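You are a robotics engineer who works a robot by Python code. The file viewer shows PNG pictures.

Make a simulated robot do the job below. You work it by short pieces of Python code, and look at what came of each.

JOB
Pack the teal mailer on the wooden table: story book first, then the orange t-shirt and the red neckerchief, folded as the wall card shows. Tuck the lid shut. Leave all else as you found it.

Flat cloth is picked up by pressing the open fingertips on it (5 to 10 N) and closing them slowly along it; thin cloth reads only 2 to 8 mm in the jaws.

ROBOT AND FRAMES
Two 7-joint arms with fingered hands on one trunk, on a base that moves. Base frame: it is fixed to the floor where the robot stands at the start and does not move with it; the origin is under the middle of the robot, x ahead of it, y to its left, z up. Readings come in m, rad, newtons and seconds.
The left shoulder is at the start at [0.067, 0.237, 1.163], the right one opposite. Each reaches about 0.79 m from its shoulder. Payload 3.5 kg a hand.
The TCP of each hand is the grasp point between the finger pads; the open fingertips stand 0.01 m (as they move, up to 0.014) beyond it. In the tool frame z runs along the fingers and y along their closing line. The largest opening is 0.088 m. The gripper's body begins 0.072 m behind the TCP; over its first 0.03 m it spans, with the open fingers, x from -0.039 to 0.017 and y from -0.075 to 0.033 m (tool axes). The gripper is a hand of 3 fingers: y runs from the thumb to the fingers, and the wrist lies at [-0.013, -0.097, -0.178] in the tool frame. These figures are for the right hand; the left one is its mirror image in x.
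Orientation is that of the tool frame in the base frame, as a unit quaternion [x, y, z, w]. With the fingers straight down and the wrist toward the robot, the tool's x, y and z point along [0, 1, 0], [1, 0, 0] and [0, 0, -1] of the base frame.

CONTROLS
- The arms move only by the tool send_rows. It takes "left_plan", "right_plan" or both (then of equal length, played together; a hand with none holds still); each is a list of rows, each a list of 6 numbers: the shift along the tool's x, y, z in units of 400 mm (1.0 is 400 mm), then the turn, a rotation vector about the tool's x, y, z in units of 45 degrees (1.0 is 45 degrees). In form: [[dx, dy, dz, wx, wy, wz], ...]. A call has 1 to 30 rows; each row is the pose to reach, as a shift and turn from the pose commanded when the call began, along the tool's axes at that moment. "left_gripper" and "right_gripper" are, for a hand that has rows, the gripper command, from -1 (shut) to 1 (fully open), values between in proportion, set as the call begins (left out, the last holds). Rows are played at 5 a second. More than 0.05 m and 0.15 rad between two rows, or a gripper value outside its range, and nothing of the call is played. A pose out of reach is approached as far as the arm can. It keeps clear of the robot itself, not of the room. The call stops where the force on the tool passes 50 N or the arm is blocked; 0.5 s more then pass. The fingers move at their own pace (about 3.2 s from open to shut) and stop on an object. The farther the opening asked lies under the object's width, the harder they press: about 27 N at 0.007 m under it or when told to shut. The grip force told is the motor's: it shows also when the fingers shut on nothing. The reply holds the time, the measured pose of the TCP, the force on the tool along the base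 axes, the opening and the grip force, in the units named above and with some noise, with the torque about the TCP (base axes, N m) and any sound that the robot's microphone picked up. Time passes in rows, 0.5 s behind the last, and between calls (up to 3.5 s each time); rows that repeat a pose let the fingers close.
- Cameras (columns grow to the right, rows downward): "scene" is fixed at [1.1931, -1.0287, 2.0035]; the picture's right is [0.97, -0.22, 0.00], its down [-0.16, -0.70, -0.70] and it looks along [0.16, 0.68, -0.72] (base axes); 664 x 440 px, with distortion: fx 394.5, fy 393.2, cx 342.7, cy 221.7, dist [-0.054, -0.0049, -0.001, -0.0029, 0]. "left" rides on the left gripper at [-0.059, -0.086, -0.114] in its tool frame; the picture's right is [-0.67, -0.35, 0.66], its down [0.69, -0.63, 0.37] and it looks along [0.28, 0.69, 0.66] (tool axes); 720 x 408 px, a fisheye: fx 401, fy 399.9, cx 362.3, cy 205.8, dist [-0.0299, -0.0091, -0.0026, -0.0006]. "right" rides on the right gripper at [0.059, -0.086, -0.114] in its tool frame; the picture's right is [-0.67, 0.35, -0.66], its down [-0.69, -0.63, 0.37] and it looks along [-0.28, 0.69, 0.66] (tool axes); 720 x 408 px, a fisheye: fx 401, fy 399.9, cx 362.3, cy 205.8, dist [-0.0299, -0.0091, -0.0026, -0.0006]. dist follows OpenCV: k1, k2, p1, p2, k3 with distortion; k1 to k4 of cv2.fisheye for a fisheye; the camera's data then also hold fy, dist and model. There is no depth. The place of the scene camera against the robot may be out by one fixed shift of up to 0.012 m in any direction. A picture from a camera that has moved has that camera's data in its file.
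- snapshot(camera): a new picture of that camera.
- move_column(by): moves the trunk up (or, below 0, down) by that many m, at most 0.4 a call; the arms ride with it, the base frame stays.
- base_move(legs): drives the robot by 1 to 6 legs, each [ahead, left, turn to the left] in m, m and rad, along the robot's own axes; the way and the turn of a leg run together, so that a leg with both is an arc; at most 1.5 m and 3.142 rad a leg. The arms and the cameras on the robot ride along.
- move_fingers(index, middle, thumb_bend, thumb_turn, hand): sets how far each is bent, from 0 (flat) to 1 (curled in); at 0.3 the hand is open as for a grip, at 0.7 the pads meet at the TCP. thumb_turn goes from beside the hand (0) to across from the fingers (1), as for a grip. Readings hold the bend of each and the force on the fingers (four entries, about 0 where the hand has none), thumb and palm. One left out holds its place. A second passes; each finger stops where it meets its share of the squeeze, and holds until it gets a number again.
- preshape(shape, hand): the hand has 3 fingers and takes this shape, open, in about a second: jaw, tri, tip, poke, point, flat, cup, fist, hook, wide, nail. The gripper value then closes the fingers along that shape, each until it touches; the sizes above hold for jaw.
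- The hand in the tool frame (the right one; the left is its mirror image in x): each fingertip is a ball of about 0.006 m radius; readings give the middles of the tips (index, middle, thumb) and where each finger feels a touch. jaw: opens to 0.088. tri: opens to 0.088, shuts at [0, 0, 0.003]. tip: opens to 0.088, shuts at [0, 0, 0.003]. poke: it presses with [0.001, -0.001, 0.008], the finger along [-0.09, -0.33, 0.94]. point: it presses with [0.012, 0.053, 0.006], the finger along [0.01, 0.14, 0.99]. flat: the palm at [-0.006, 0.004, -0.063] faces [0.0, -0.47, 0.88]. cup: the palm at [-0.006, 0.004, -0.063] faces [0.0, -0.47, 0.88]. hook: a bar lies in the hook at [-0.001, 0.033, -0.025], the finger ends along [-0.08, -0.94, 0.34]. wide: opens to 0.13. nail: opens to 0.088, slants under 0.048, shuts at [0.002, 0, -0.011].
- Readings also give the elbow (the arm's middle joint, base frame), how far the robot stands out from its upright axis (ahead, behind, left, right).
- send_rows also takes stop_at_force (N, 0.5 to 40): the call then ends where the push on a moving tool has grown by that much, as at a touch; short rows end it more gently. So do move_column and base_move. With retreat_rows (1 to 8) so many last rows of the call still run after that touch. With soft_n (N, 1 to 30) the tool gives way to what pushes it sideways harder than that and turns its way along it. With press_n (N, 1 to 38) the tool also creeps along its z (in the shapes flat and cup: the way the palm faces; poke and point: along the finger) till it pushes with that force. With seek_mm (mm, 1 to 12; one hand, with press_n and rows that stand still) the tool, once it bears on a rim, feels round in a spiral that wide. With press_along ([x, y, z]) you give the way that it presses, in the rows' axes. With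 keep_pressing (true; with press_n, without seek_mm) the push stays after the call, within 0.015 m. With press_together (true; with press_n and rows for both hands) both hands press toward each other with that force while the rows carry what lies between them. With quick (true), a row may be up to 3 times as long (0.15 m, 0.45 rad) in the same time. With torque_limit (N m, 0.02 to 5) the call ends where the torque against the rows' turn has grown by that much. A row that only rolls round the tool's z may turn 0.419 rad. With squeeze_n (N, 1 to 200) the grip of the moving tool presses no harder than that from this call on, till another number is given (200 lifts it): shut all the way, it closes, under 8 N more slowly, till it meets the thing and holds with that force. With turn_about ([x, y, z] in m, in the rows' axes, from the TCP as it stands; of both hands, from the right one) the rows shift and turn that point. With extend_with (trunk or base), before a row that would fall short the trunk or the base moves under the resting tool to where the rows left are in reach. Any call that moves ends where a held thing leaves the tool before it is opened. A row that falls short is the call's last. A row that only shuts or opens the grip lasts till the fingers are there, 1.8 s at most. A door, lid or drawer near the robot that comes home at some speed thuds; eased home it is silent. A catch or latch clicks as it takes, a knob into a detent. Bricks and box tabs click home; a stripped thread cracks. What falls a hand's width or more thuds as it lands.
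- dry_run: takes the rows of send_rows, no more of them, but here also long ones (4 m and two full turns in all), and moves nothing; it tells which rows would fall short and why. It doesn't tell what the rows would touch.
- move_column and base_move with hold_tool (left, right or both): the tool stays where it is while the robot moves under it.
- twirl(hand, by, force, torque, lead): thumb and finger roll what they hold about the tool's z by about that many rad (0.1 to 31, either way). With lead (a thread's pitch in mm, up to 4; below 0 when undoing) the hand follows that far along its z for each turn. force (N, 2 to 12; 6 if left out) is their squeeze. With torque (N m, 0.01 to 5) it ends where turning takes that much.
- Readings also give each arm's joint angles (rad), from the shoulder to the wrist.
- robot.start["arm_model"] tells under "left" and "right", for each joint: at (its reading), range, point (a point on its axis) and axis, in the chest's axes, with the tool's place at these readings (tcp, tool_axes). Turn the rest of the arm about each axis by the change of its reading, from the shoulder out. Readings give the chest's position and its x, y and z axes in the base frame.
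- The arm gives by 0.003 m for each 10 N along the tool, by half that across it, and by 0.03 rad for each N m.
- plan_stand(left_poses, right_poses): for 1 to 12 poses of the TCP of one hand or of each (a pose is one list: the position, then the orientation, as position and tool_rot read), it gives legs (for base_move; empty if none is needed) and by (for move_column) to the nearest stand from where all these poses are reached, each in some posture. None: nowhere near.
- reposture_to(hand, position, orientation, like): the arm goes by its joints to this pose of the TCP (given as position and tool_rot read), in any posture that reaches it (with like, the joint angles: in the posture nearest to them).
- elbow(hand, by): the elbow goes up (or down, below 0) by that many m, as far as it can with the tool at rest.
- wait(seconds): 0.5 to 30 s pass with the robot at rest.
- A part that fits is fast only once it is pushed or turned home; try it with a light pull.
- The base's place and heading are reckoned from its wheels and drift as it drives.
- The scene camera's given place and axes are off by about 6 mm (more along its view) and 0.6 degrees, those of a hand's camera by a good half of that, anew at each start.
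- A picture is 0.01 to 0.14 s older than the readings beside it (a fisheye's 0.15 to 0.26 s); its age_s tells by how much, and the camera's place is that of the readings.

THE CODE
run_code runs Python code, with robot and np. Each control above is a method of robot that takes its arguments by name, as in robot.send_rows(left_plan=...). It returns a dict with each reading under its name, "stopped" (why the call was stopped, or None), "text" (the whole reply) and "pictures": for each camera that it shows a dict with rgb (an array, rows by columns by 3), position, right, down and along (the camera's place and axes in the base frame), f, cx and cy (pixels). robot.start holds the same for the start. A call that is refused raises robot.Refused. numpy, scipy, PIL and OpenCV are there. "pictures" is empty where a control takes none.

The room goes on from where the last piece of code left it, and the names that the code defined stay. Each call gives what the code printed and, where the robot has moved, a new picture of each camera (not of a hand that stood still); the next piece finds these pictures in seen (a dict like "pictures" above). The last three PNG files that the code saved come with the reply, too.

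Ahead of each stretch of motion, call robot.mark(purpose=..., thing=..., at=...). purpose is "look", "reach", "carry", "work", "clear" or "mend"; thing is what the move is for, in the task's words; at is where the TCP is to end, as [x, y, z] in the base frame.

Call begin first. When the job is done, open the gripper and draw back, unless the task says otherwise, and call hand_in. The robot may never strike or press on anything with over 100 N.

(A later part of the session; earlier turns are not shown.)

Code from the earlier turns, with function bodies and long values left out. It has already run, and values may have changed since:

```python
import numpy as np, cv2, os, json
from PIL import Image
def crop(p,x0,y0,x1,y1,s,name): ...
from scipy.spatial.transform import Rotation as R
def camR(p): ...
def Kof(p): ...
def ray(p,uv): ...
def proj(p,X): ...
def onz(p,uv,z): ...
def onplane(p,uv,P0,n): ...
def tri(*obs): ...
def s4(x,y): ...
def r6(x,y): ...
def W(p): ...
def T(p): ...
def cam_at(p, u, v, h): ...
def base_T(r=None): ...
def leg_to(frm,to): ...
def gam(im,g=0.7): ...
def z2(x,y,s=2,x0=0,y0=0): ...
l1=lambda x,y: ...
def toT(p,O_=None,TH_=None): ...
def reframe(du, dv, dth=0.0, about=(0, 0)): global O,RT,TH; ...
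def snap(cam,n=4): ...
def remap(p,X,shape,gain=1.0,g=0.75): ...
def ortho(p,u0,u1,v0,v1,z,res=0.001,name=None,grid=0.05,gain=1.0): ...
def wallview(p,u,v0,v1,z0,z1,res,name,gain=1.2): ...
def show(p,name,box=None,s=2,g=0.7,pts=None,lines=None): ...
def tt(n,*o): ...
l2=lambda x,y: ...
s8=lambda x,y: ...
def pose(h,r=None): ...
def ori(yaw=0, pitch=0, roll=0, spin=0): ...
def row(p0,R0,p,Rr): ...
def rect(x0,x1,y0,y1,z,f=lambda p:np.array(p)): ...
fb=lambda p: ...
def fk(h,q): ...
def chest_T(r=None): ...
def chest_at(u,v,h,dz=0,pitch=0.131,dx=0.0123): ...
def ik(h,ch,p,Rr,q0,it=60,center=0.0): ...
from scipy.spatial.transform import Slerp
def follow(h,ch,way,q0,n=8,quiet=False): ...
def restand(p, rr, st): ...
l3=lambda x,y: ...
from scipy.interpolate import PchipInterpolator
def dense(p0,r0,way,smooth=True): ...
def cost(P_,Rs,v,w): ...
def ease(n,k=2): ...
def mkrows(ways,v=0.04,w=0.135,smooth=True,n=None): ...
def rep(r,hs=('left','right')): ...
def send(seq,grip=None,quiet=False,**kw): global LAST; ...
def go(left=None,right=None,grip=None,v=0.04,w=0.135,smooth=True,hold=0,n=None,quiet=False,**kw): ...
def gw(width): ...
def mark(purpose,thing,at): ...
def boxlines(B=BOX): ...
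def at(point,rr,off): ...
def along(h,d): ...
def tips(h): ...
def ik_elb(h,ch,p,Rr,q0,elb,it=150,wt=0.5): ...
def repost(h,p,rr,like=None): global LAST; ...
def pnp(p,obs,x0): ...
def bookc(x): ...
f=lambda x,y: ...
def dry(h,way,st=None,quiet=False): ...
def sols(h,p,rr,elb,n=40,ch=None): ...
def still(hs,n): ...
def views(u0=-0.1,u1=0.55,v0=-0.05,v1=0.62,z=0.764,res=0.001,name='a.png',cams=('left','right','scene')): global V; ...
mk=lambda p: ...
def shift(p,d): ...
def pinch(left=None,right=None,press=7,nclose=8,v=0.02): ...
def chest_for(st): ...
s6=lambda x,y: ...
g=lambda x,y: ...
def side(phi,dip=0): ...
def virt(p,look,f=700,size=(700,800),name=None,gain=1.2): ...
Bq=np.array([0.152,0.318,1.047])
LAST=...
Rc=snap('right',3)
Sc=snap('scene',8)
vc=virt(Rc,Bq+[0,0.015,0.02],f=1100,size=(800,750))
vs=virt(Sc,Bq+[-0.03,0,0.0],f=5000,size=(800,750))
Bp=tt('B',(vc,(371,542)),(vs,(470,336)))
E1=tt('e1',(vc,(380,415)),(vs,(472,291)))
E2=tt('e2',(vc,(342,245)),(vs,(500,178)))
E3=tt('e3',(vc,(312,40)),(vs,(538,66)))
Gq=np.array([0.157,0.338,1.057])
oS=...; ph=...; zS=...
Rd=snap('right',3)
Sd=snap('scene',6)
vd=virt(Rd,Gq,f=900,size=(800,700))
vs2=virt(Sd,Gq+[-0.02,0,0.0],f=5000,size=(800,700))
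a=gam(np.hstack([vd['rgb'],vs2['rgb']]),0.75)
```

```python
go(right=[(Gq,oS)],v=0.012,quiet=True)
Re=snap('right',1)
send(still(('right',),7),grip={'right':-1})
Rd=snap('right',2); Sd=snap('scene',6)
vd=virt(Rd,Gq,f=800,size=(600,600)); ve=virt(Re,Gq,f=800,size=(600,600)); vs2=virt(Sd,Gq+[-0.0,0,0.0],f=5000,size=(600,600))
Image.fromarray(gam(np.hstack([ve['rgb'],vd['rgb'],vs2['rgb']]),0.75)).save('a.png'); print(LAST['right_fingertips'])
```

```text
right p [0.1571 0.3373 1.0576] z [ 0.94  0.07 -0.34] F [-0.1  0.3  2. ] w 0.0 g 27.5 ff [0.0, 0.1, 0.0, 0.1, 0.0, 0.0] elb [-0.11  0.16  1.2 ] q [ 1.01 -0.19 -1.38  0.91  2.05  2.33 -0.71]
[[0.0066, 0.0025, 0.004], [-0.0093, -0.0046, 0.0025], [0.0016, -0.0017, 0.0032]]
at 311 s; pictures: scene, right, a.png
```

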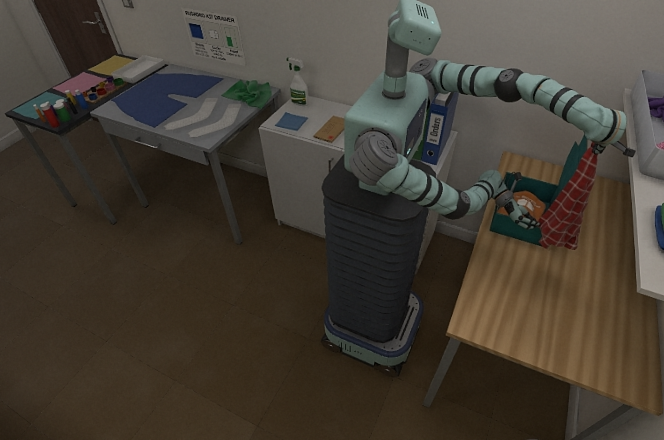

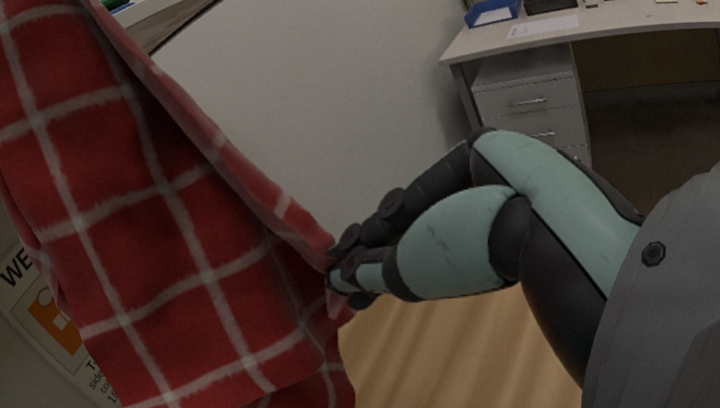

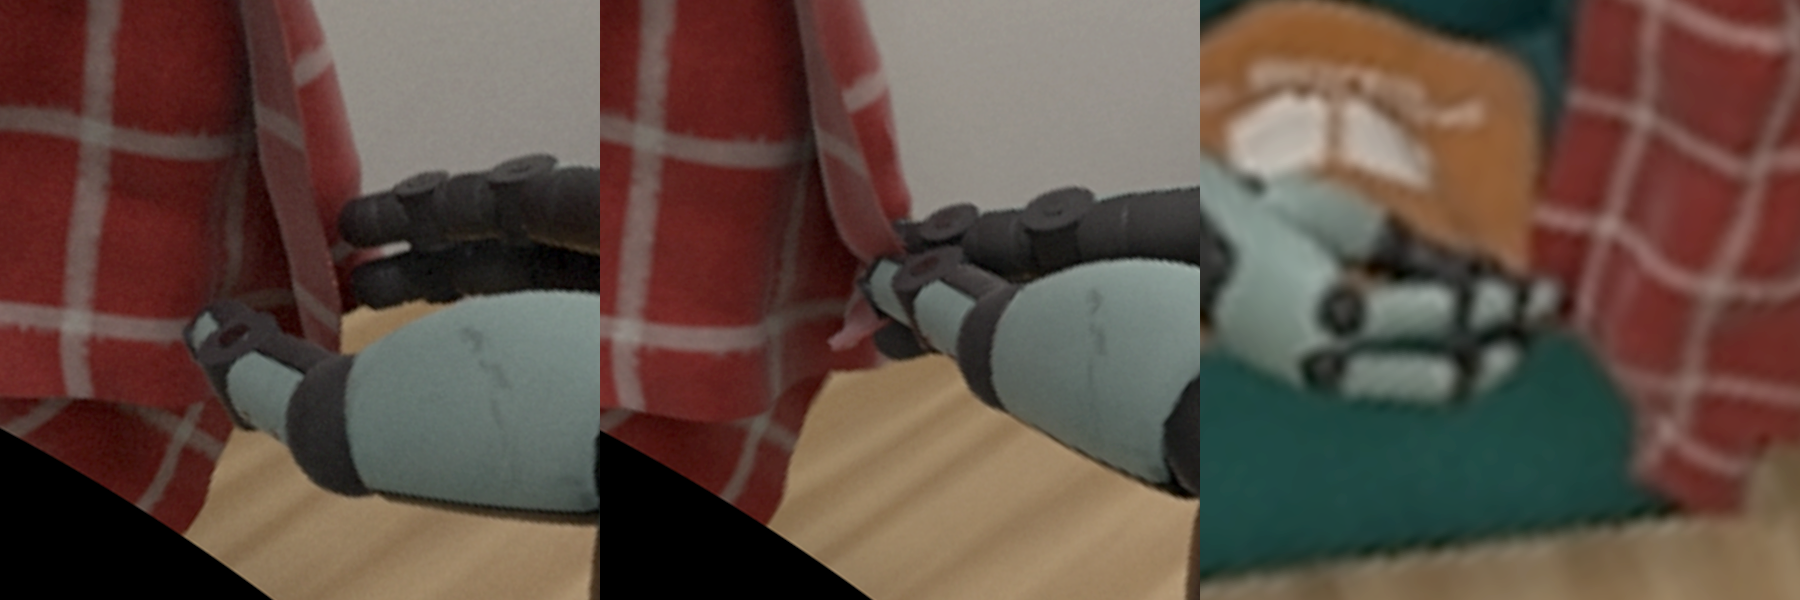

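```python
def sync(ways,v=0.035,w=0.12,n=None):
    K={}
    for h,way in ways.items():
        p0,r0=pose(h); K[h]=(np.array([p0]+[x[0] for x in way],float),R.concatenate([r0]+[x[1] for x in way]))
    d=np.max([np.maximum(np.linalg.norm(np.diff(ps,axis=0),axis=1)/v,(rs[:-1].inv()*rs[1:]).magnitude()/w) for ps,rs in K.values()],0)+1e-3
    t=np.r_[0,np.cumsum(d)]; s=np.linspace(0,t[-1],600)
    D={h:(PchipInterpolator(t,ps)(s),Slerp(t,rs)(s)) for h,(ps,rs) in K.items()}
    C=np.r_[0,np.cumsum(np.max([np.diff(cost(*D[h],v,w)) for h in D],0))]
    if n is None:
        n=1
        while ease(n)[1]<C[-1]: n+=1
    idx=np.clip(np.searchsorted(C,ease(n)[0]*C[-1]-1e-9),0,599); idx[-1]=599
    return {h:[(D[h][0][i],D[h][1][int(i)]) for i in idx] for h in D}
def dryseq(seq):
    n=len(next(iter(seq.values()))); idx=np.unique(np.linspace(0,n-1,min(n,28)).round().astype(int))
    return dry({h:[seq[h][i] for i in idx] for h in seq},None)
def dist(seq): return np.array([np.linalg.norm(a[0]-b[0]) for a,b in zip(seq['left'],seq['right'])])
wl=[([0.21,0.37,1.31],ori(58,12)),([0.19,0.38,1.24],ori(35,8)),([0.17,0.385,1.17],ori(15,5))]
wr=[([0.15,0.22,1.06],side(48,28)),([0.16,0.12,1.10],side(80,52)),([0.17,0.085,1.17],side(90,80))]
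seq=sync({'left':wl,'right':wr},v=0.025,w=0.11); print(dist(seq).round(3))
if dryseq(seq):
    mark('work','red neckerchief',wr[-1][0]); send(seq)
    S=snap('scene',2); show(S,'b.png',(480,130,640,340),5)
```

```text
[0.309 0.306 0.303 0.301 0.299 0.298 0.297 0.298 0.298 0.298 0.297 0.297 0.297 0.297 0.296 0.295 0.295 0.296 0.299 0.3  ]
['right hand would fall short: row 17, 18, 19, 20 (row 17: joint 3, 5 at its end (1 is at the shoulder); short by 0.01 m and 0.07 rad; another posture of the arm reaches the last pose; with extend_with the robot looks for a place from which the rows are in reach)']
at 311 s; pictures: scene
```

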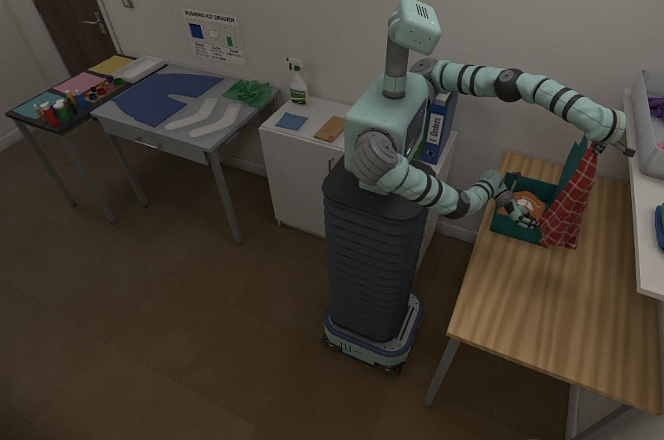

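```python
lay=[([0.12,0.085,1.10],ori(5,0)),([0.28,0.085,0.95],ori(5,0)),([0.10,0.085,0.80],ori(5,10))]
wl=[([0.212,0.368,1.32],ori(62,12)),([0.20,0.376,1.28],ori(48,10)),([0.185,0.382,1.225],ori(32,8)),([0.17,0.385,1.17],ori(15,5))]
for a,b,c in [((60,15),(100,25),(110,80)),((60,15),(110,25),(120,80)),((65,10),(120,20),(130,75)),((65,5),(130,15),(135,75))]:
    wr=[([0.152,0.245,1.052],side(*a)),([0.156,0.17,1.07],side(*b)),([0.163,0.11,1.115],side((b[0]+c[0])/2+3,(b[1]+c[1])/2)),([0.17,0.085,1.17],side(*c))]
    seq=sync({'left':wl,'right':wr},v=0.025,w=0.12); print(a,b,c,len(seq['left']),dist(seq).max().round(3))
    idx=np.linspace(0,len(seq['left'])-1,20).round().astype(int)
    dry('right',[seq['right'][i] for i in idx]+lay)
    q=LAST['right_joint angles']; q=follow('right',chest_T(),wr,q,n=10,quiet=True); print(q.round(2))
```

```text
(60, 15) (100, 25) (110, 80) 25 0.31
['every row is in reach']
[ 2.13  0.88 -2.54  1.73  0.14  0.08  2.41]
(60, 15) (110, 25) (120, 80) 26 0.309
['every row is in reach']
[ 2.07  0.92 -2.54  1.66  0.12  0.25  2.17]
(65, 10) (120, 20) (130, 75) 28 0.309
['every row is in reach']
[ 2.    0.92 -2.5   1.51  0.14  0.55  1.89]
(65, 5) (130, 15) (135, 75) 30 0.309
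['every row is in reach']
[ 1.98  0.9  -2.5   1.46  0.11  0.65  1.79]
at 311 s; pictures: scene
```

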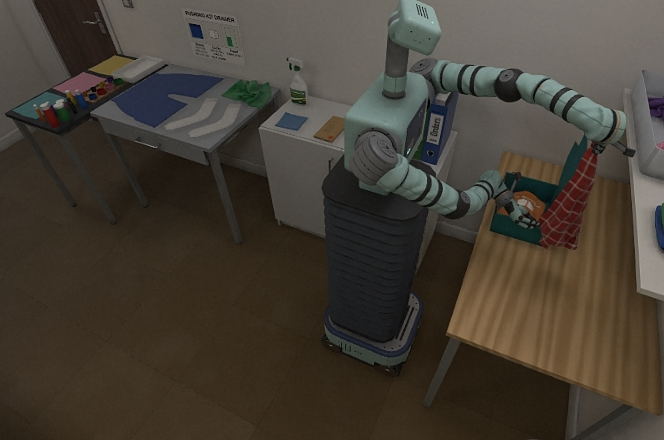

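```python
a,b,c=(60,15),(108,25),(115,80)
wr=[([0.152,0.245,1.052],side(*a)),([0.156,0.17,1.07],side(*b)),([0.163,0.11,1.115],side((b[0]+c[0])/2+3,(b[1]+c[1])/2)),([0.17,0.085,1.17],side(*c))]
seq=sync({'left':wl,'right':wr},v=0.025,w=0.115)
if dryseq(seq):
    mark('work','red neckerchief',wr[-1][0]); send(seq)
    S=snap('scene',2); show(S,'b.png',(480,130,640,340),5)
```

```text
['every row is in reach']
left p [0.169  0.3852 1.1696] z [ 0.09  0.02 -1.  ] F [-1.6  0.   0.7] w 0.0 g 27.1 ff [0.0, 0.0, 0.0, 0.0, 0.0, 0.0] elb [-0.04  0.62  1.42] q [ 1.61  0.8  -1.6   1.82  1.39 -1.6   2.27]
right p [0.1695 0.0852 1.1694] z [-0.08  0.16 -0.98] F [-0.7  1.1 -1.2] w 0.0 g 27.0 ff [0.1, 0.1, 0.0, 0.0, 0.0, 0.1] elb [-0.1  -0.08  1.54] q [ 2.1   0.92 -2.56  1.71  0.06  0.15  2.36]
at 319 s; pictures: scene, right, left, b.png
```

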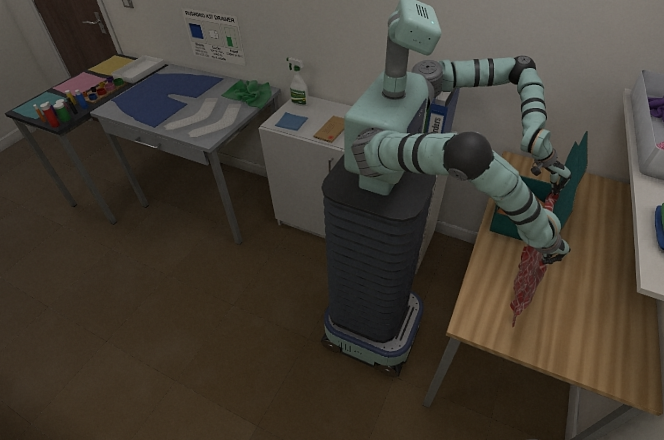

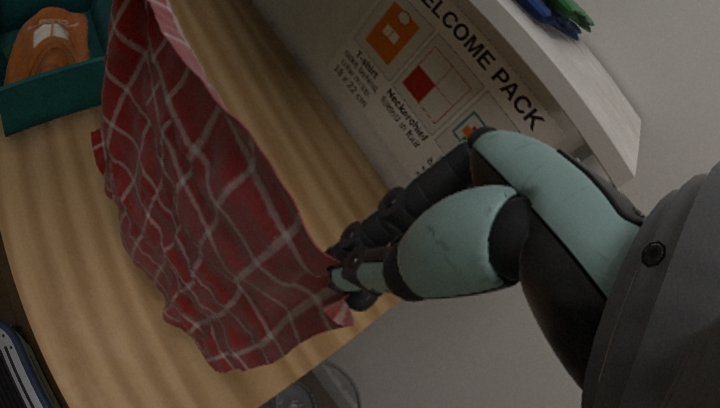

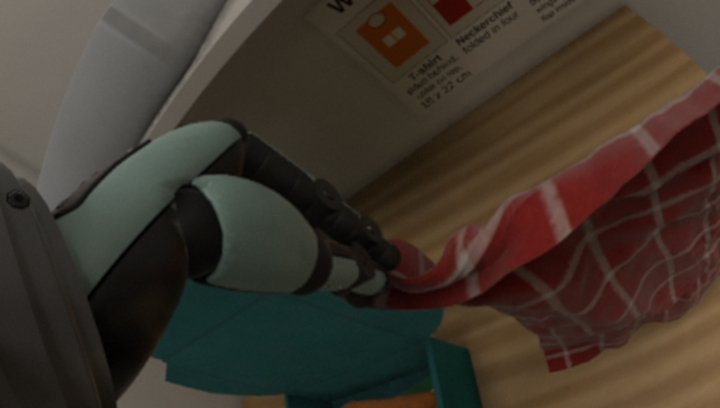

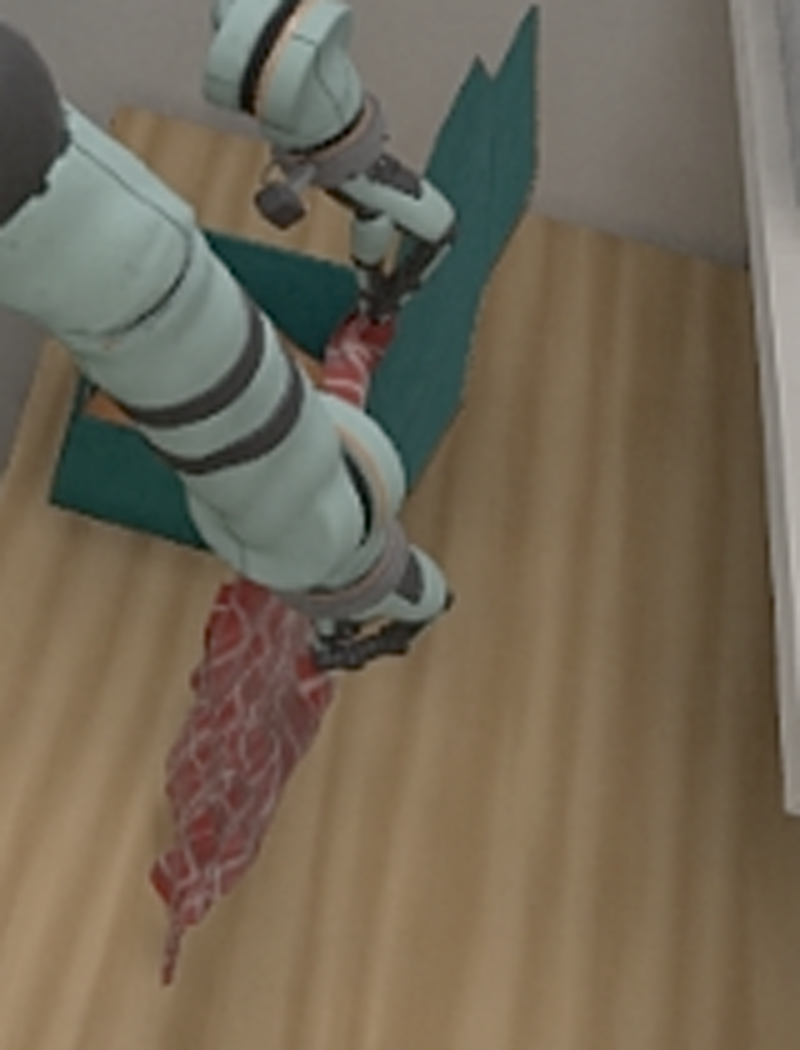

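```python
LAST=robot.wait(seconds=0.8)
Rf=snap('right',2); Lf=snap('left',2); Sf=snap('scene',3)
show(Rf,'a.png',(60,0,420,408),2.5); show(Lf,'b.png',(340,40,720,408),2.5); show(Sf,'c.png',(490,210,590,340),7)
```

```text
at 324 s; pictures: scene, a.png, b.png, c.png
```

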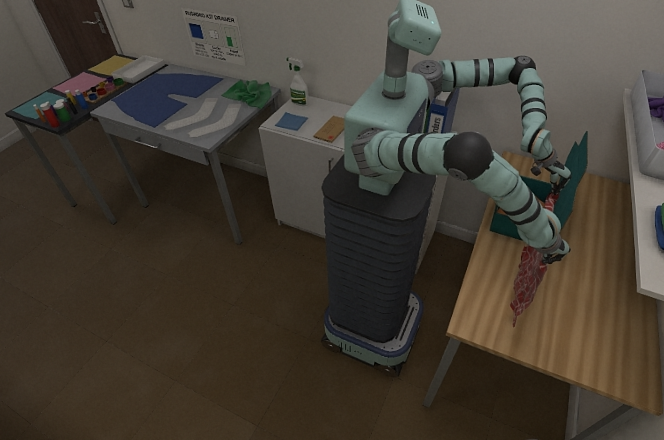

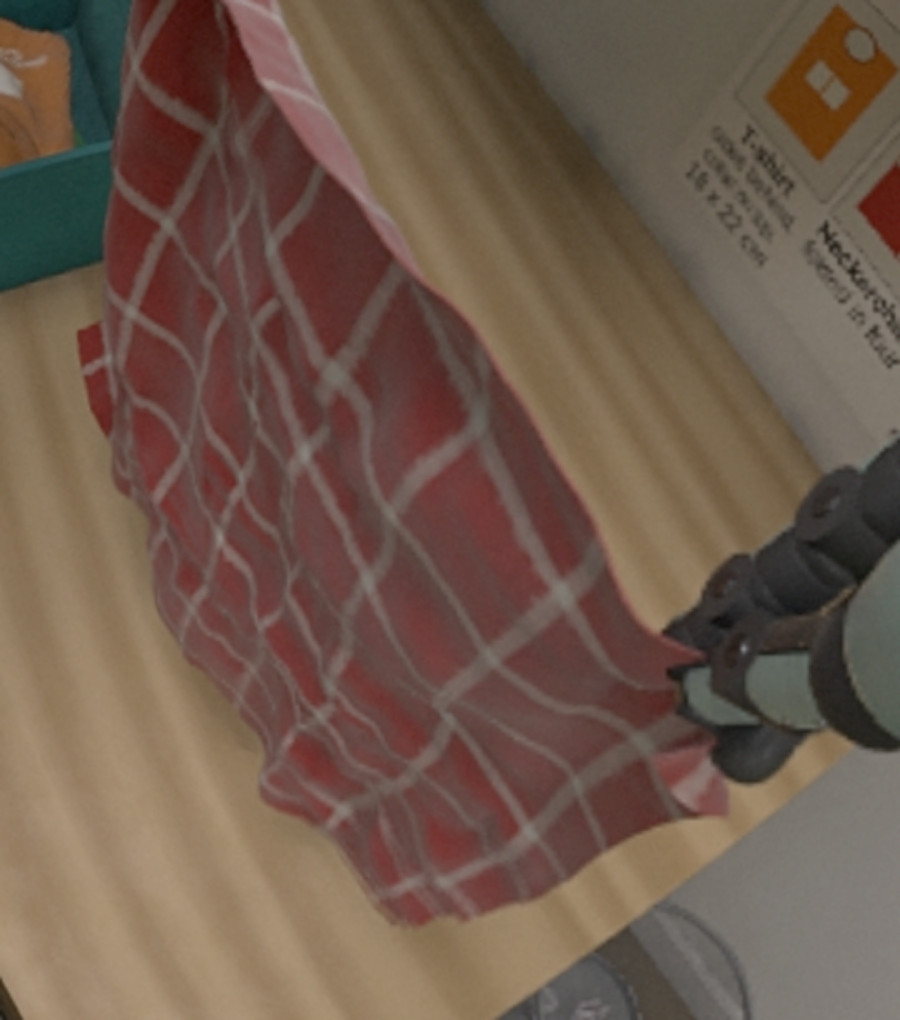

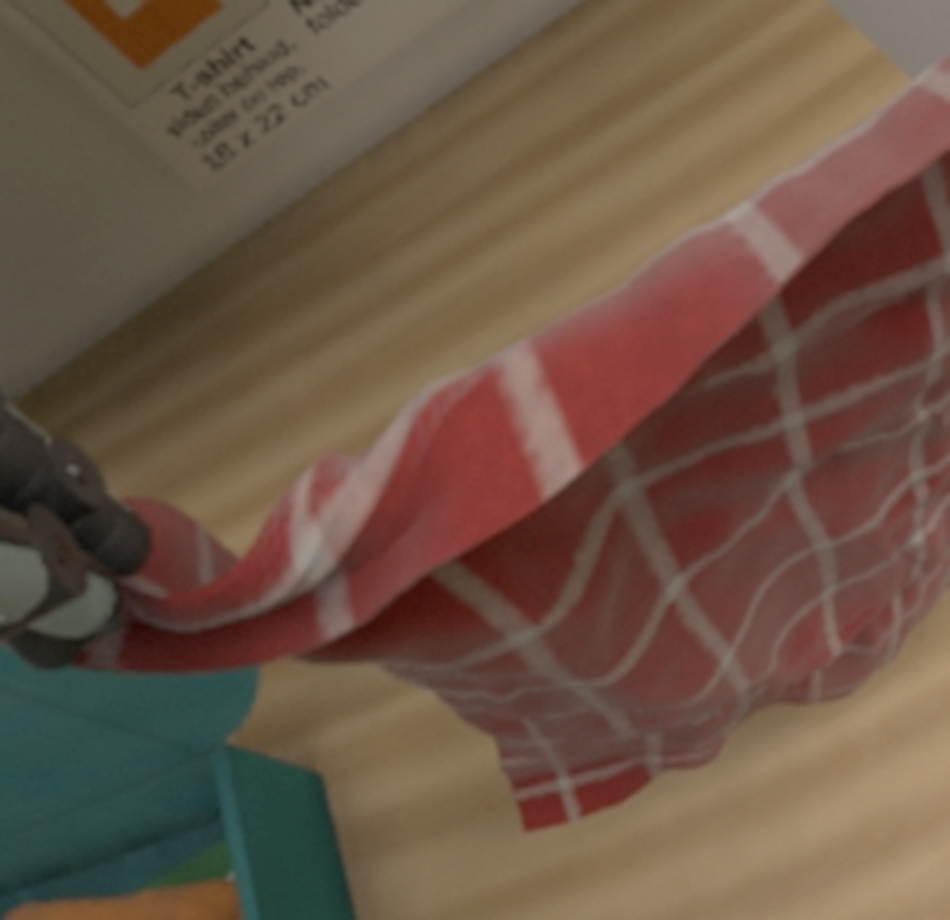

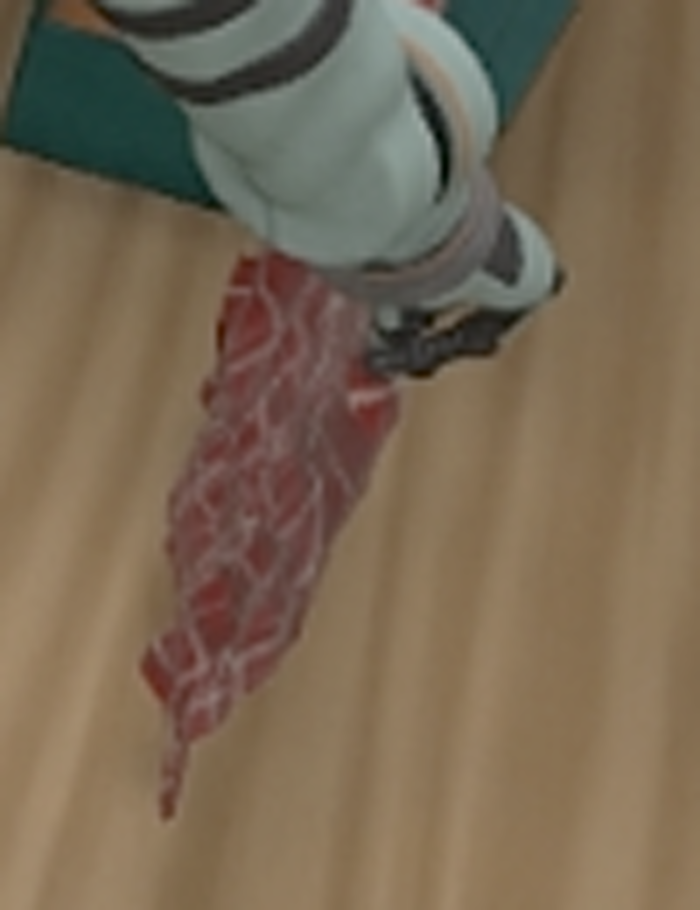

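```python
print(pose('left'),pose('right'))
Sf=snap('scene'); Lf=snap('left'); Rf=snap('right')
from PIL import Image
Image.fromarray(Sf['rgb']).resize((1328,880),Image.LANCZOS).save('s.png')
Image.fromarray(np.vstack([Lf['rgb'],Rf['rgb']])).resize((1080,1224),Image.LANCZOS).save('h.png')
```

```text
(array([0.1691, 0.3851, 1.1696]), Rotation.from_matrix(array([[-0.2625,  0.961 ,  0.0872],
                            [ 0.9649,  0.2616,  0.0216],
                            [-0.0021,  0.0898, -0.996 ]]))) (array([0.1694, 0.085 , 1.1693]), Rotation.from_matrix(array([[-0.4124,  0.9076, -0.078 ],
                            [ 0.8934,  0.4197,  0.1602],
                            [ 0.1781, -0.0036, -0.984 ]])))
at 324 s; pictures: s.png, h.png
```

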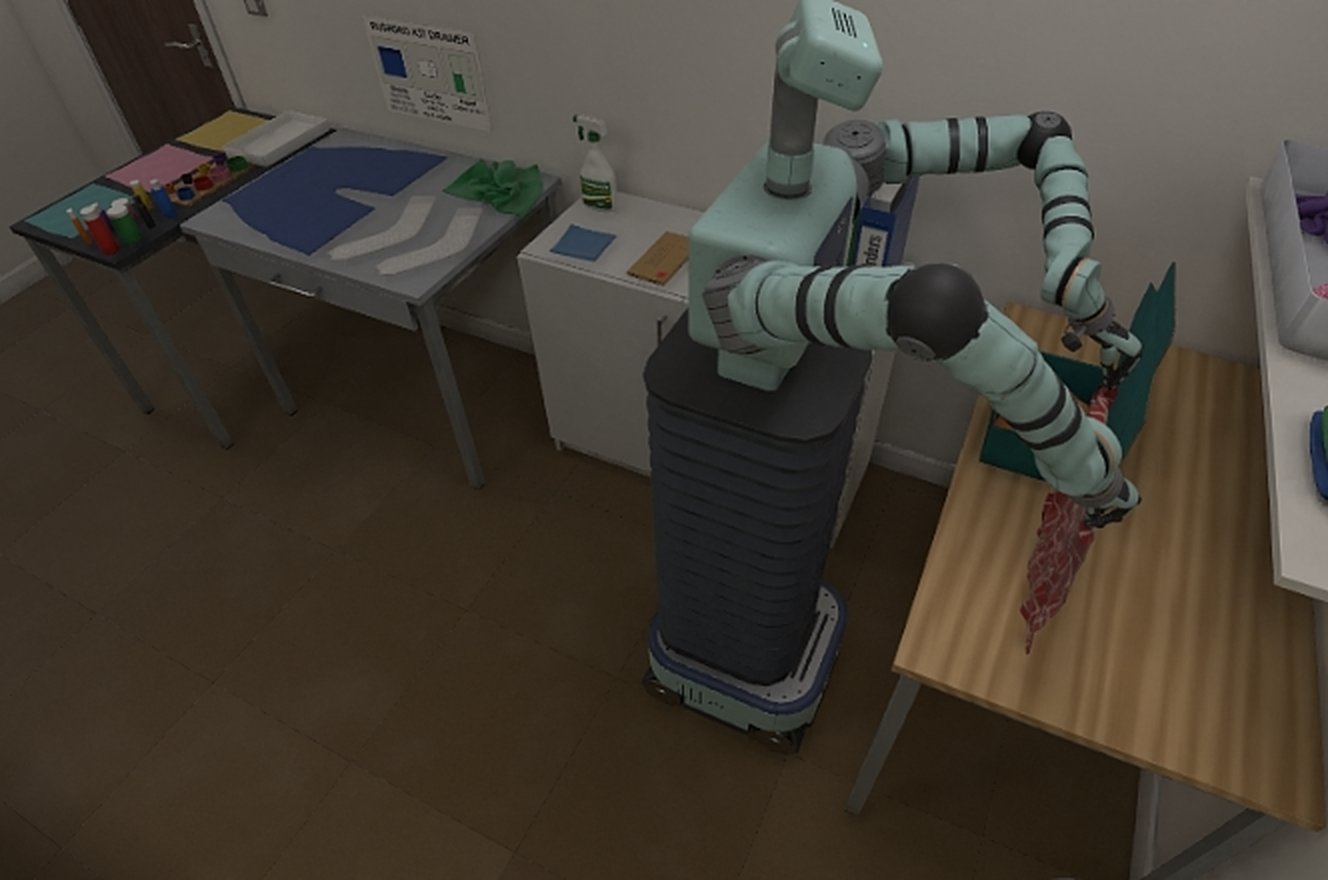

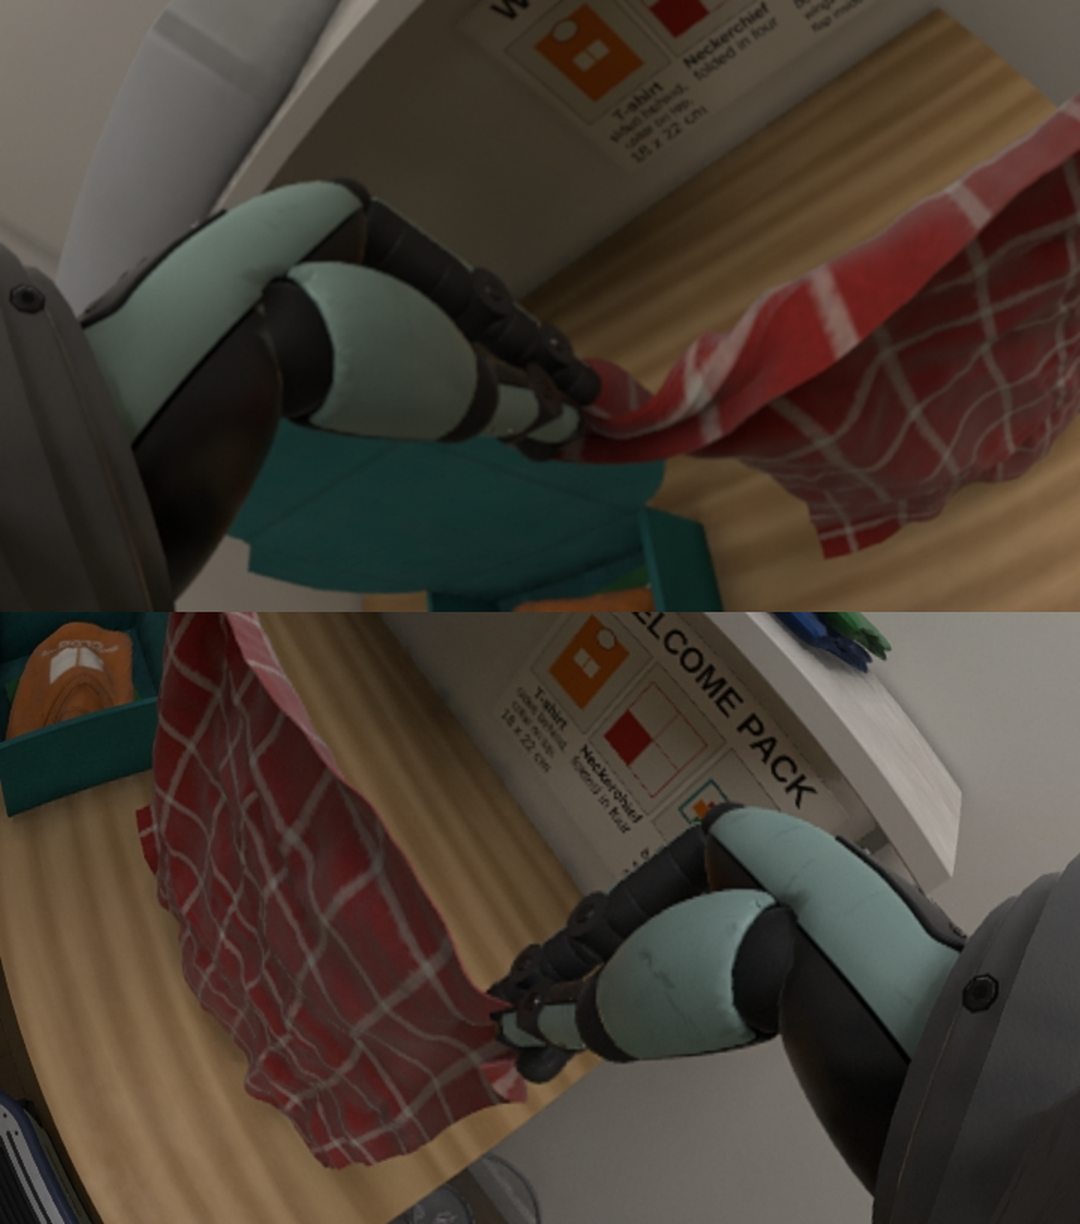

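```python
tt('BL',(Lf,(550,371)),(Rf,(91,132)))
tt('BR',(Rf,(219,369)),(Sf,(514.5,326.5)))
for k in ['position','right','down','along']: print(k,Rf[k],Lf[k])
print(LAST['text'])
```

```text
BL [0.1732 0.4173 0.8572] [[-0.1, -0.4], [-0.3, 0.1]]
BR [0.2038 0.0793 0.8089] [[1.8, -1.2], [-0.9, -0.1]]
position [0.0771 0.0828 1.2915] [0.0922 0.3045 1.2739]
right [ 0.6443 -0.5571  0.5239] [-0.1023 -0.7232 -0.683 ]
down [-0.3172 -0.818  -0.4797] [-0.7534  0.5046 -0.4215]
along [ 0.6958  0.1429 -0.7039] [ 0.6495  0.4714 -0.5966]
time_s: 322.9
left_position: [2.012, -0.2923, 1.1696]
left_tool_rot: [0.832, 0.553, 0.024, 0.038]
left_contact_force: [-1.1, 1.0, 0.6]
left_mean force: [-1.19, 0.91, 0.63]
left_ft_torque: [-0.1, -0.14, 0.07]
left_width: 0.0
left_finger_force: 26.7
left_shape: jaw
left_bend: [0.69, 0.73, 0.7, 1.0]
left_finger forces: [0.0, 0.0, 0.0, 0.1, 0.0, 0.1]
left_fingertips: [[-0.0055, 0.0024, 0.0042], [0.0091, -0.0028, 0.0007], [0.0023, -0.0014, 0.0023]]
left_joint angles: [1.606, 0.803, -1.602, 1.824, 1.386, -1.602, 2.267]
left_elbow: [1.991, 0.028, 1.425]
right_position: [1.8275, -0.529, 1.1693]
right_tool_rot: [0.781, 0.619, 0.069, -0.057]
right_contact_force: [-0.1, 1.1, -1.2]
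right_mean force: [-0.29, 0.97, -1.23]
right_ft_torque: [-0.01, -0.2, -0.03]
right_width: 0.0
right_finger_force: 26.4
right_shape: jaw
right_bend: [0.69, 0.74, 0.7, 1.0]
right_finger forces: [0.0, 0.0, 0.0, 0.0, 0.0, 0.0]
right_fingertips: [[0.0066, 0.003, 0.004], [-0.0089, -0.0056, -0.0001], [0.0, -0.0002, 0.0021]]
right_joint angles: [2.105, 0.92, -2.559, 1.714, 0.061, 0.152, 2.36]
right_elbow: [1.52, -0.492, 1.542]
trunk travel left (down, up): [-0.435, 0.02]
robot x, y, heading: [1.5348, -0.0546, -0.667]
stands out: [0.57, 0.26, 0.41, 0.42]
chest position: [1.5142, -0.0383, 1.3613]
chest axes: [[0.7865, -0.6176, -0.0042], [0.6176, 0.7865, 0.0003], [0.0031, -0.0029, 1.0]]
at 324 s; pictures: none, as the robot has not moved
```

```python
a=virt(Lf,(0.17,0.27,1.05),f=520,size=(900,800),gain=1.6)
b=virt(Rf,(0.17,0.25,1.05),f=520,size=(900,800),gain=1.6)
print(type(a))
ia=a['rgb'] if isinstance(a,dict) else a
ib=b['rgb'] if isinstance(b,dict) else b
Image.fromarray(np.hstack([ia,ib]).astype(np.uint8)).save('a.png')
show(Sf,'s.png',box=(470,150,620,350),s=6)
```

```text
<class 'dict'>
at 324 s; pictures: a.png, s.png
```

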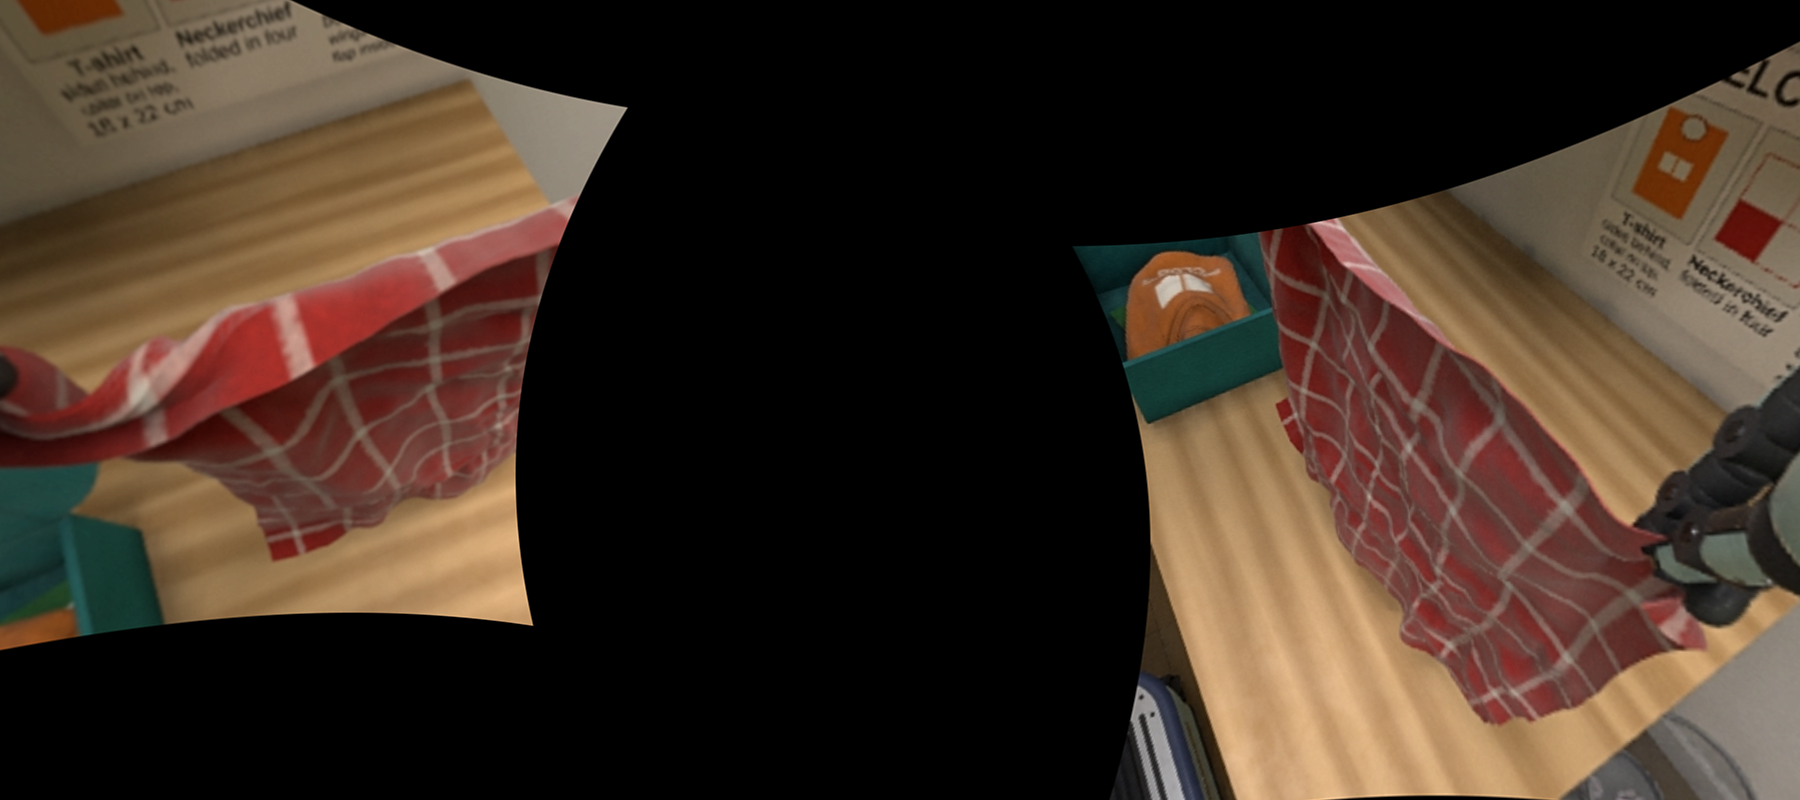

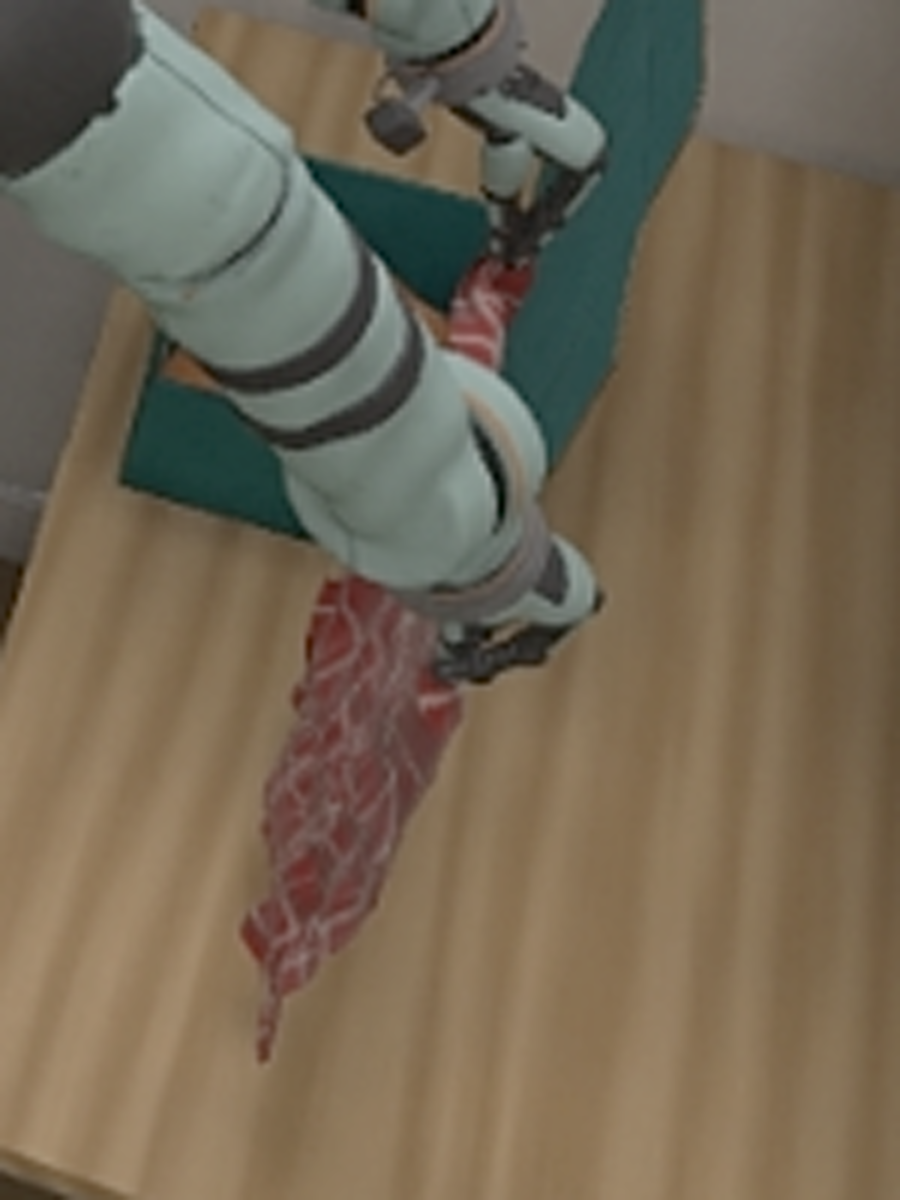

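```python
print(base_T())
def lay_path(u0, vl=0.387, vr=0.083, rl=ori(12,5), rr=ori(12,5)):
    R=[(u0,1.132),(u0+0.10,1.09),(u0+0.21,1.02),(u0+0.28,0.955),(u0+0.295,0.91)]
    return {'left':[(np.array([u-0.008,vl,z-0.039]),rl) for u,z in R],'right':[(np.array([u,vr,z]),rr) for u,z in R]}
for u0 in (0.02,0.06):
    P=lay_path(u0)
    P['left']+= [(np.array([u0+0.17,0.387,0.87]),ori(10,12)),(np.array([u0+0.09,0.387,0.778]),ori(10,20))]
    P['right']+=[(np.array([u0+0.15,0.083,0.89]),ori(5,12)),(np.array([u0+0.05,0.083,0.778]),ori(0,20))]
    for h in P: print(u0,h,dry(h,P[h]))
```

```text
[-0.3533  0.2786 -0.0038]
['left hand would fall short: row 4, 5, 6 (row 4: the arm is stretched; short by 0.006 m and 0.0 rad; another posture of the arm reaches the last pose; with extend_with the robot looks for a place from which the rows are in reach)']
0.02 left False
['right hand would fall short: row 1, 2, 3, 5 (row 1: joint 3, 7 at its end (1 is at the shoulder); short by 0.134 m and 0.262 rad; another posture of the arm reaches the last pose; with extend_with the robot looks for a place from which the rows are in reach)']
0.02 right False
['left hand would fall short: row 4, 5, 6 (row 4: the arm is stretched; short by 0.042 m and 0.0 rad; another posture of the arm reaches the last pose; with extend_with the robot looks for a place from which the rows are in reach)']
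0.06 left False
['right hand would fall short: row 1, 2, 3, 4, 5, 6 (row 1: joint 3, 7 at its end (1 is at the shoulder); short by 0.098 m and 0.279 rad; another posture of the arm reaches the last pose; with extend_with the robot looks for a place from which the rows are in reach)']
0.06 right False
at 324 s; pictures: scene
```

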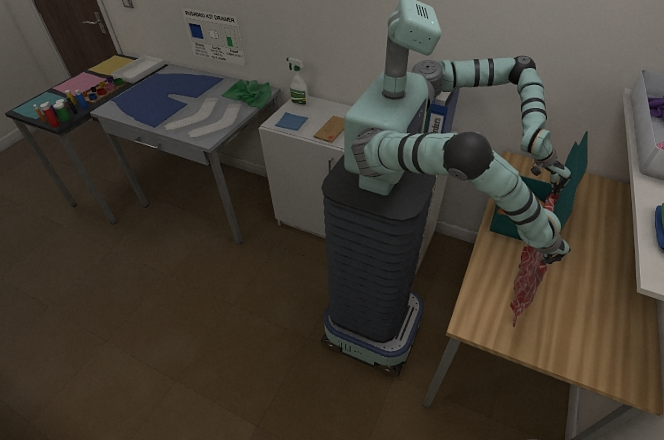

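```python
ch=chest_T()
print(type(ch), ch)
q=np.array(LAST['right_joint angles']); p,rr=pose('right')
out=ik_elb('right',ch,p,rr,q,np.array([-0.1,-0.15,1.35]))
print(out)
print(fk('right',q))
```

```text
<class 'tuple'> (array([-0.3796,  0.2788,  1.3613]), array([[ 1.    ,  0.0025,  0.0042],
       [-0.0025,  1.    , -0.0004],
       [-0.0042,  0.0003,  1.    ]]))
(array([ 2.0329,  0.9792, -2.4369,  1.6978, -0.6132,  0.187 ,  2.952 ]), np.float64(2.0525535301178194e-07), np.float64(6.2904493985018964e-06), array([[-0.3439,  0.1051,  1.3618],
       [-0.3262,  0.0461,  1.3892],
       [-0.2634,  0.001 ,  1.4359],
       [-0.0963, -0.0948,  1.5266],
       [-0.018 , -0.0719,  1.4761],
       [ 0.1006,  0.0046,  1.3424],
       [ 0.1272,  0.0255,  1.2991]]))
(array([ 0.5468, -0.193 , -0.1873]), array([[-0.4156,  0.9067, -0.0713],
       [ 0.8923,  0.4216,  0.1612],
       [ 0.1762,  0.0033, -0.9843]]), array([[ 0.0361, -0.1736,  0.0007],
       [ 0.0531, -0.2322,  0.0294],
       [ 0.1162, -0.2712,  0.0809],
       [ 0.2838, -0.3549,  0.182 ],
       [ 0.3611, -0.3366,  0.1282],
       [ 0.4769, -0.2737, -0.0147],
       [ 0.5038, -0.2528, -0.0579]]), array([[-0.0009, -0.9555,  0.295 ],
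       [ 0.5119, -0.2539, -0.8207],
       [ 0.6987, -0.4328,  0.5697],
       [ 0.1357,  0.862 ,  0.4885],
       [ 0.5955,  0.3231, -0.7356],
       [ 0.4569,  0.886 ,  0.0791],
       [ 0.4887,  0.3824, -0.7841]]))
at 324 s; pictures: none, as the robot has not moved
```

```python
def fkT(h,q,ch=None):
    ch=ch or chest_T()
    p,Rm,pts,ax=fk(h,np.array(q))
    return ch[0]+ch[1]@p, R.from_matrix(ch[1]@Rm), (ch[1]@pts.T).T+ch[0]
def hd(rr):
    m=rr.as_matrix(); 
    return 'y',np.round(m[:,1],2),'z',np.round(m[:,2],2)
q0=np.array(LAST['right_joint angles'])
for nm,(p,rr) in {'same':pose('right'),'h12':(np.array([0.10,0.085,1.14]),ori(12,5)),'h12p25':(np.array([0.12,0.085,1.14]),ori(12,25))}.items():
    for elb in ([-0.1,-0.2,1.4],[-0.15,-0.25,1.3]):
        S=sols('right',p,rr,np.array(elb),n=30)
        for s in S:
            qq=s[0] if isinstance(s,tuple) else s
            dev=[fkT('right',q0+(qq-q0)*t)[0]-(pose('right')[0]*(1-t)+p*t) for t in np.linspace(0,1,11)]
            i=np.argmax([np.linalg.norm(d) for d in dev])
            print(nm,elb,np.round(qq,2),'elb',np.round(fkT('right',qq)[2][3],2),'dev',np.round(dev[i],3))
```

```text
same [-0.1, -0.2, 1.4] [ 2.03  0.98 -2.44  1.7  -0.61  0.19  2.95] elb [-0.1  -0.09  1.53] dev [-0.003 -0.     0.002]
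same [-0.1, -0.2, 1.4] [ 1.59  1.18 -1.75  1.71  1.81 -0.62  0.65] elb [-0.11 -0.16  1.44] dev [0.038 0.02  0.009]
same [-0.1, -0.2, 1.4] [ 1.35  1.18 -1.41  1.71 -1.84  0.83 -2.87] elb [-0.12 -0.18  1.4 ] dev [-0.01   0.083  0.016]
same [-0.15, -0.25, 1.3] [ 0.98  1.05 -0.85  1.7   1.64 -1.21  0.75] elb [-0.12 -0.17  1.31] dev [0.043 0.091 0.004]
same [-0.15, -0.25, 1.3] [ 2.03  0.98 -2.44  1.7  -0.61  0.19  2.95] elb [-0.1  -0.09  1.53] dev [-0.003 -0.     0.002]
h12 [-0.1, -0.2, 1.4] [ 1.35  1.26 -1.54  2.17  1.02 -1.1   1.65] elb [-0.13 -0.19  1.4 ] dev [ 0.017  0.051 -0.01 ]
h12 [-0.1, -0.2, 1.4] [ 1.36  1.26 -1.56  2.17 -2.71  1.09 -2.07] elb [-0.13 -0.19  1.41] dev [-0.048  0.056 -0.035]
h12 [-0.1, -0.2, 1.4] [ 0.41  0.38 -0.15  2.14  2.81  2.08  2.71] elb [-0.19 -0.06  1.12] dev [-0.118  0.287  0.228]
h12 [-0.15, -0.25, 1.3] [ 0.86  1.14 -0.93  2.16  1.13 -1.4   1.44] elb [-0.15 -0.2   1.31] dev [ 0.014  0.101 -0.018]
h12 [-0.15, -0.25, 1.3] [ 0.87  1.14 -0.94  2.16 -2.8   1.39 -2.49] elb [-0.15 -0.2   1.31] dev [-0.083  0.121 -0.038]
h12p25 [-0.1, -0.2, 1.4] [ 1.4   1.26 -1.8   2.23  0.32 -1.09  2.17] elb [-0.13 -0.19  1.41] dev [-0.004  0.034 -0.03 ]
h12p25 [-0.15, -0.25, 1.3] [ 0.82  1.21 -1.1   2.22  0.49 -1.14  1.71] elb [-0.17 -0.21  1.31] dev [-0.016  0.094 -0.038]
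at 324 s; pictures: none, as the robot has not moved
```

```python
import itertools
A=np.array
for yaw,pit,u0 in itertools.product((0,10),(5,20,35),(0.06,0.10)):
    rr=ori(yaw,pit)
    way=[(A([u0,0.083,1.132]),rr),(A([u0+0.10,0.083,1.09]),rr),(A([u0+0.19,0.083,1.03]),rr)]
    print(yaw,pit,u0,dry('right',way,quiet=True), dry('left',[(p+A([-0.008,0.304,-0.039]),ori(10,pit)) for p,_ in way],quiet=True))
```

```text
['right hand would fall short: row 1, 2, 3 (row 1: joint 3, 7 at its end (1 is at the shoulder); short by 0.103 m and 0.436 rad; another posture of the arm reaches the last pose; with extend_with the robot looks for a place from which the rows are in reach)']
0 5 0.06 False True
['right hand would fall short: row 1, 2, 3 (row 1: joint 3 at its end (1 is at the shoulder); short by 0.073 m and 0.454 rad; another posture of the arm reaches the last pose; with extend_with the robot looks for a place from which the rows are in reach)']
0 5 0.1 False True
['right hand would fall short: row 1 (row 1: joint 3 at its end (1 is at the shoulder); short by 0.106 m and 0.559 rad; another posture of the arm reaches the last pose; with extend_with the robot looks for a place from which the rows are in reach)']
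0 20 0.06 False True
0 20 0.1 True True
0 35 0.06 True True
0 35 0.1 True True
['right hand would fall short: row 1, 2, 3 (row 1: joint 3, 7 at its end (1 is at the shoulder); short by 0.098 m and 0.297 rad; another posture of the arm reaches the last pose; with extend_with the robot looks for a place from which the rows are in reach)']
10 5 0.06 False True
['right hand would fall short: row 1, 2, 3 (row 1: joint 3 at its end (1 is at the shoulder); short by 0.068 m and 0.297 rad; another posture of the arm reaches the last pose; with extend_with the robot looks for a place from which the rows are in reach)']
10 5 0.1 False True
10 20 0.06 True True
10 20 0.1 True True
10 35 0.06 True True
10 35 0.1 True True
at 324 s; pictures: scene
```

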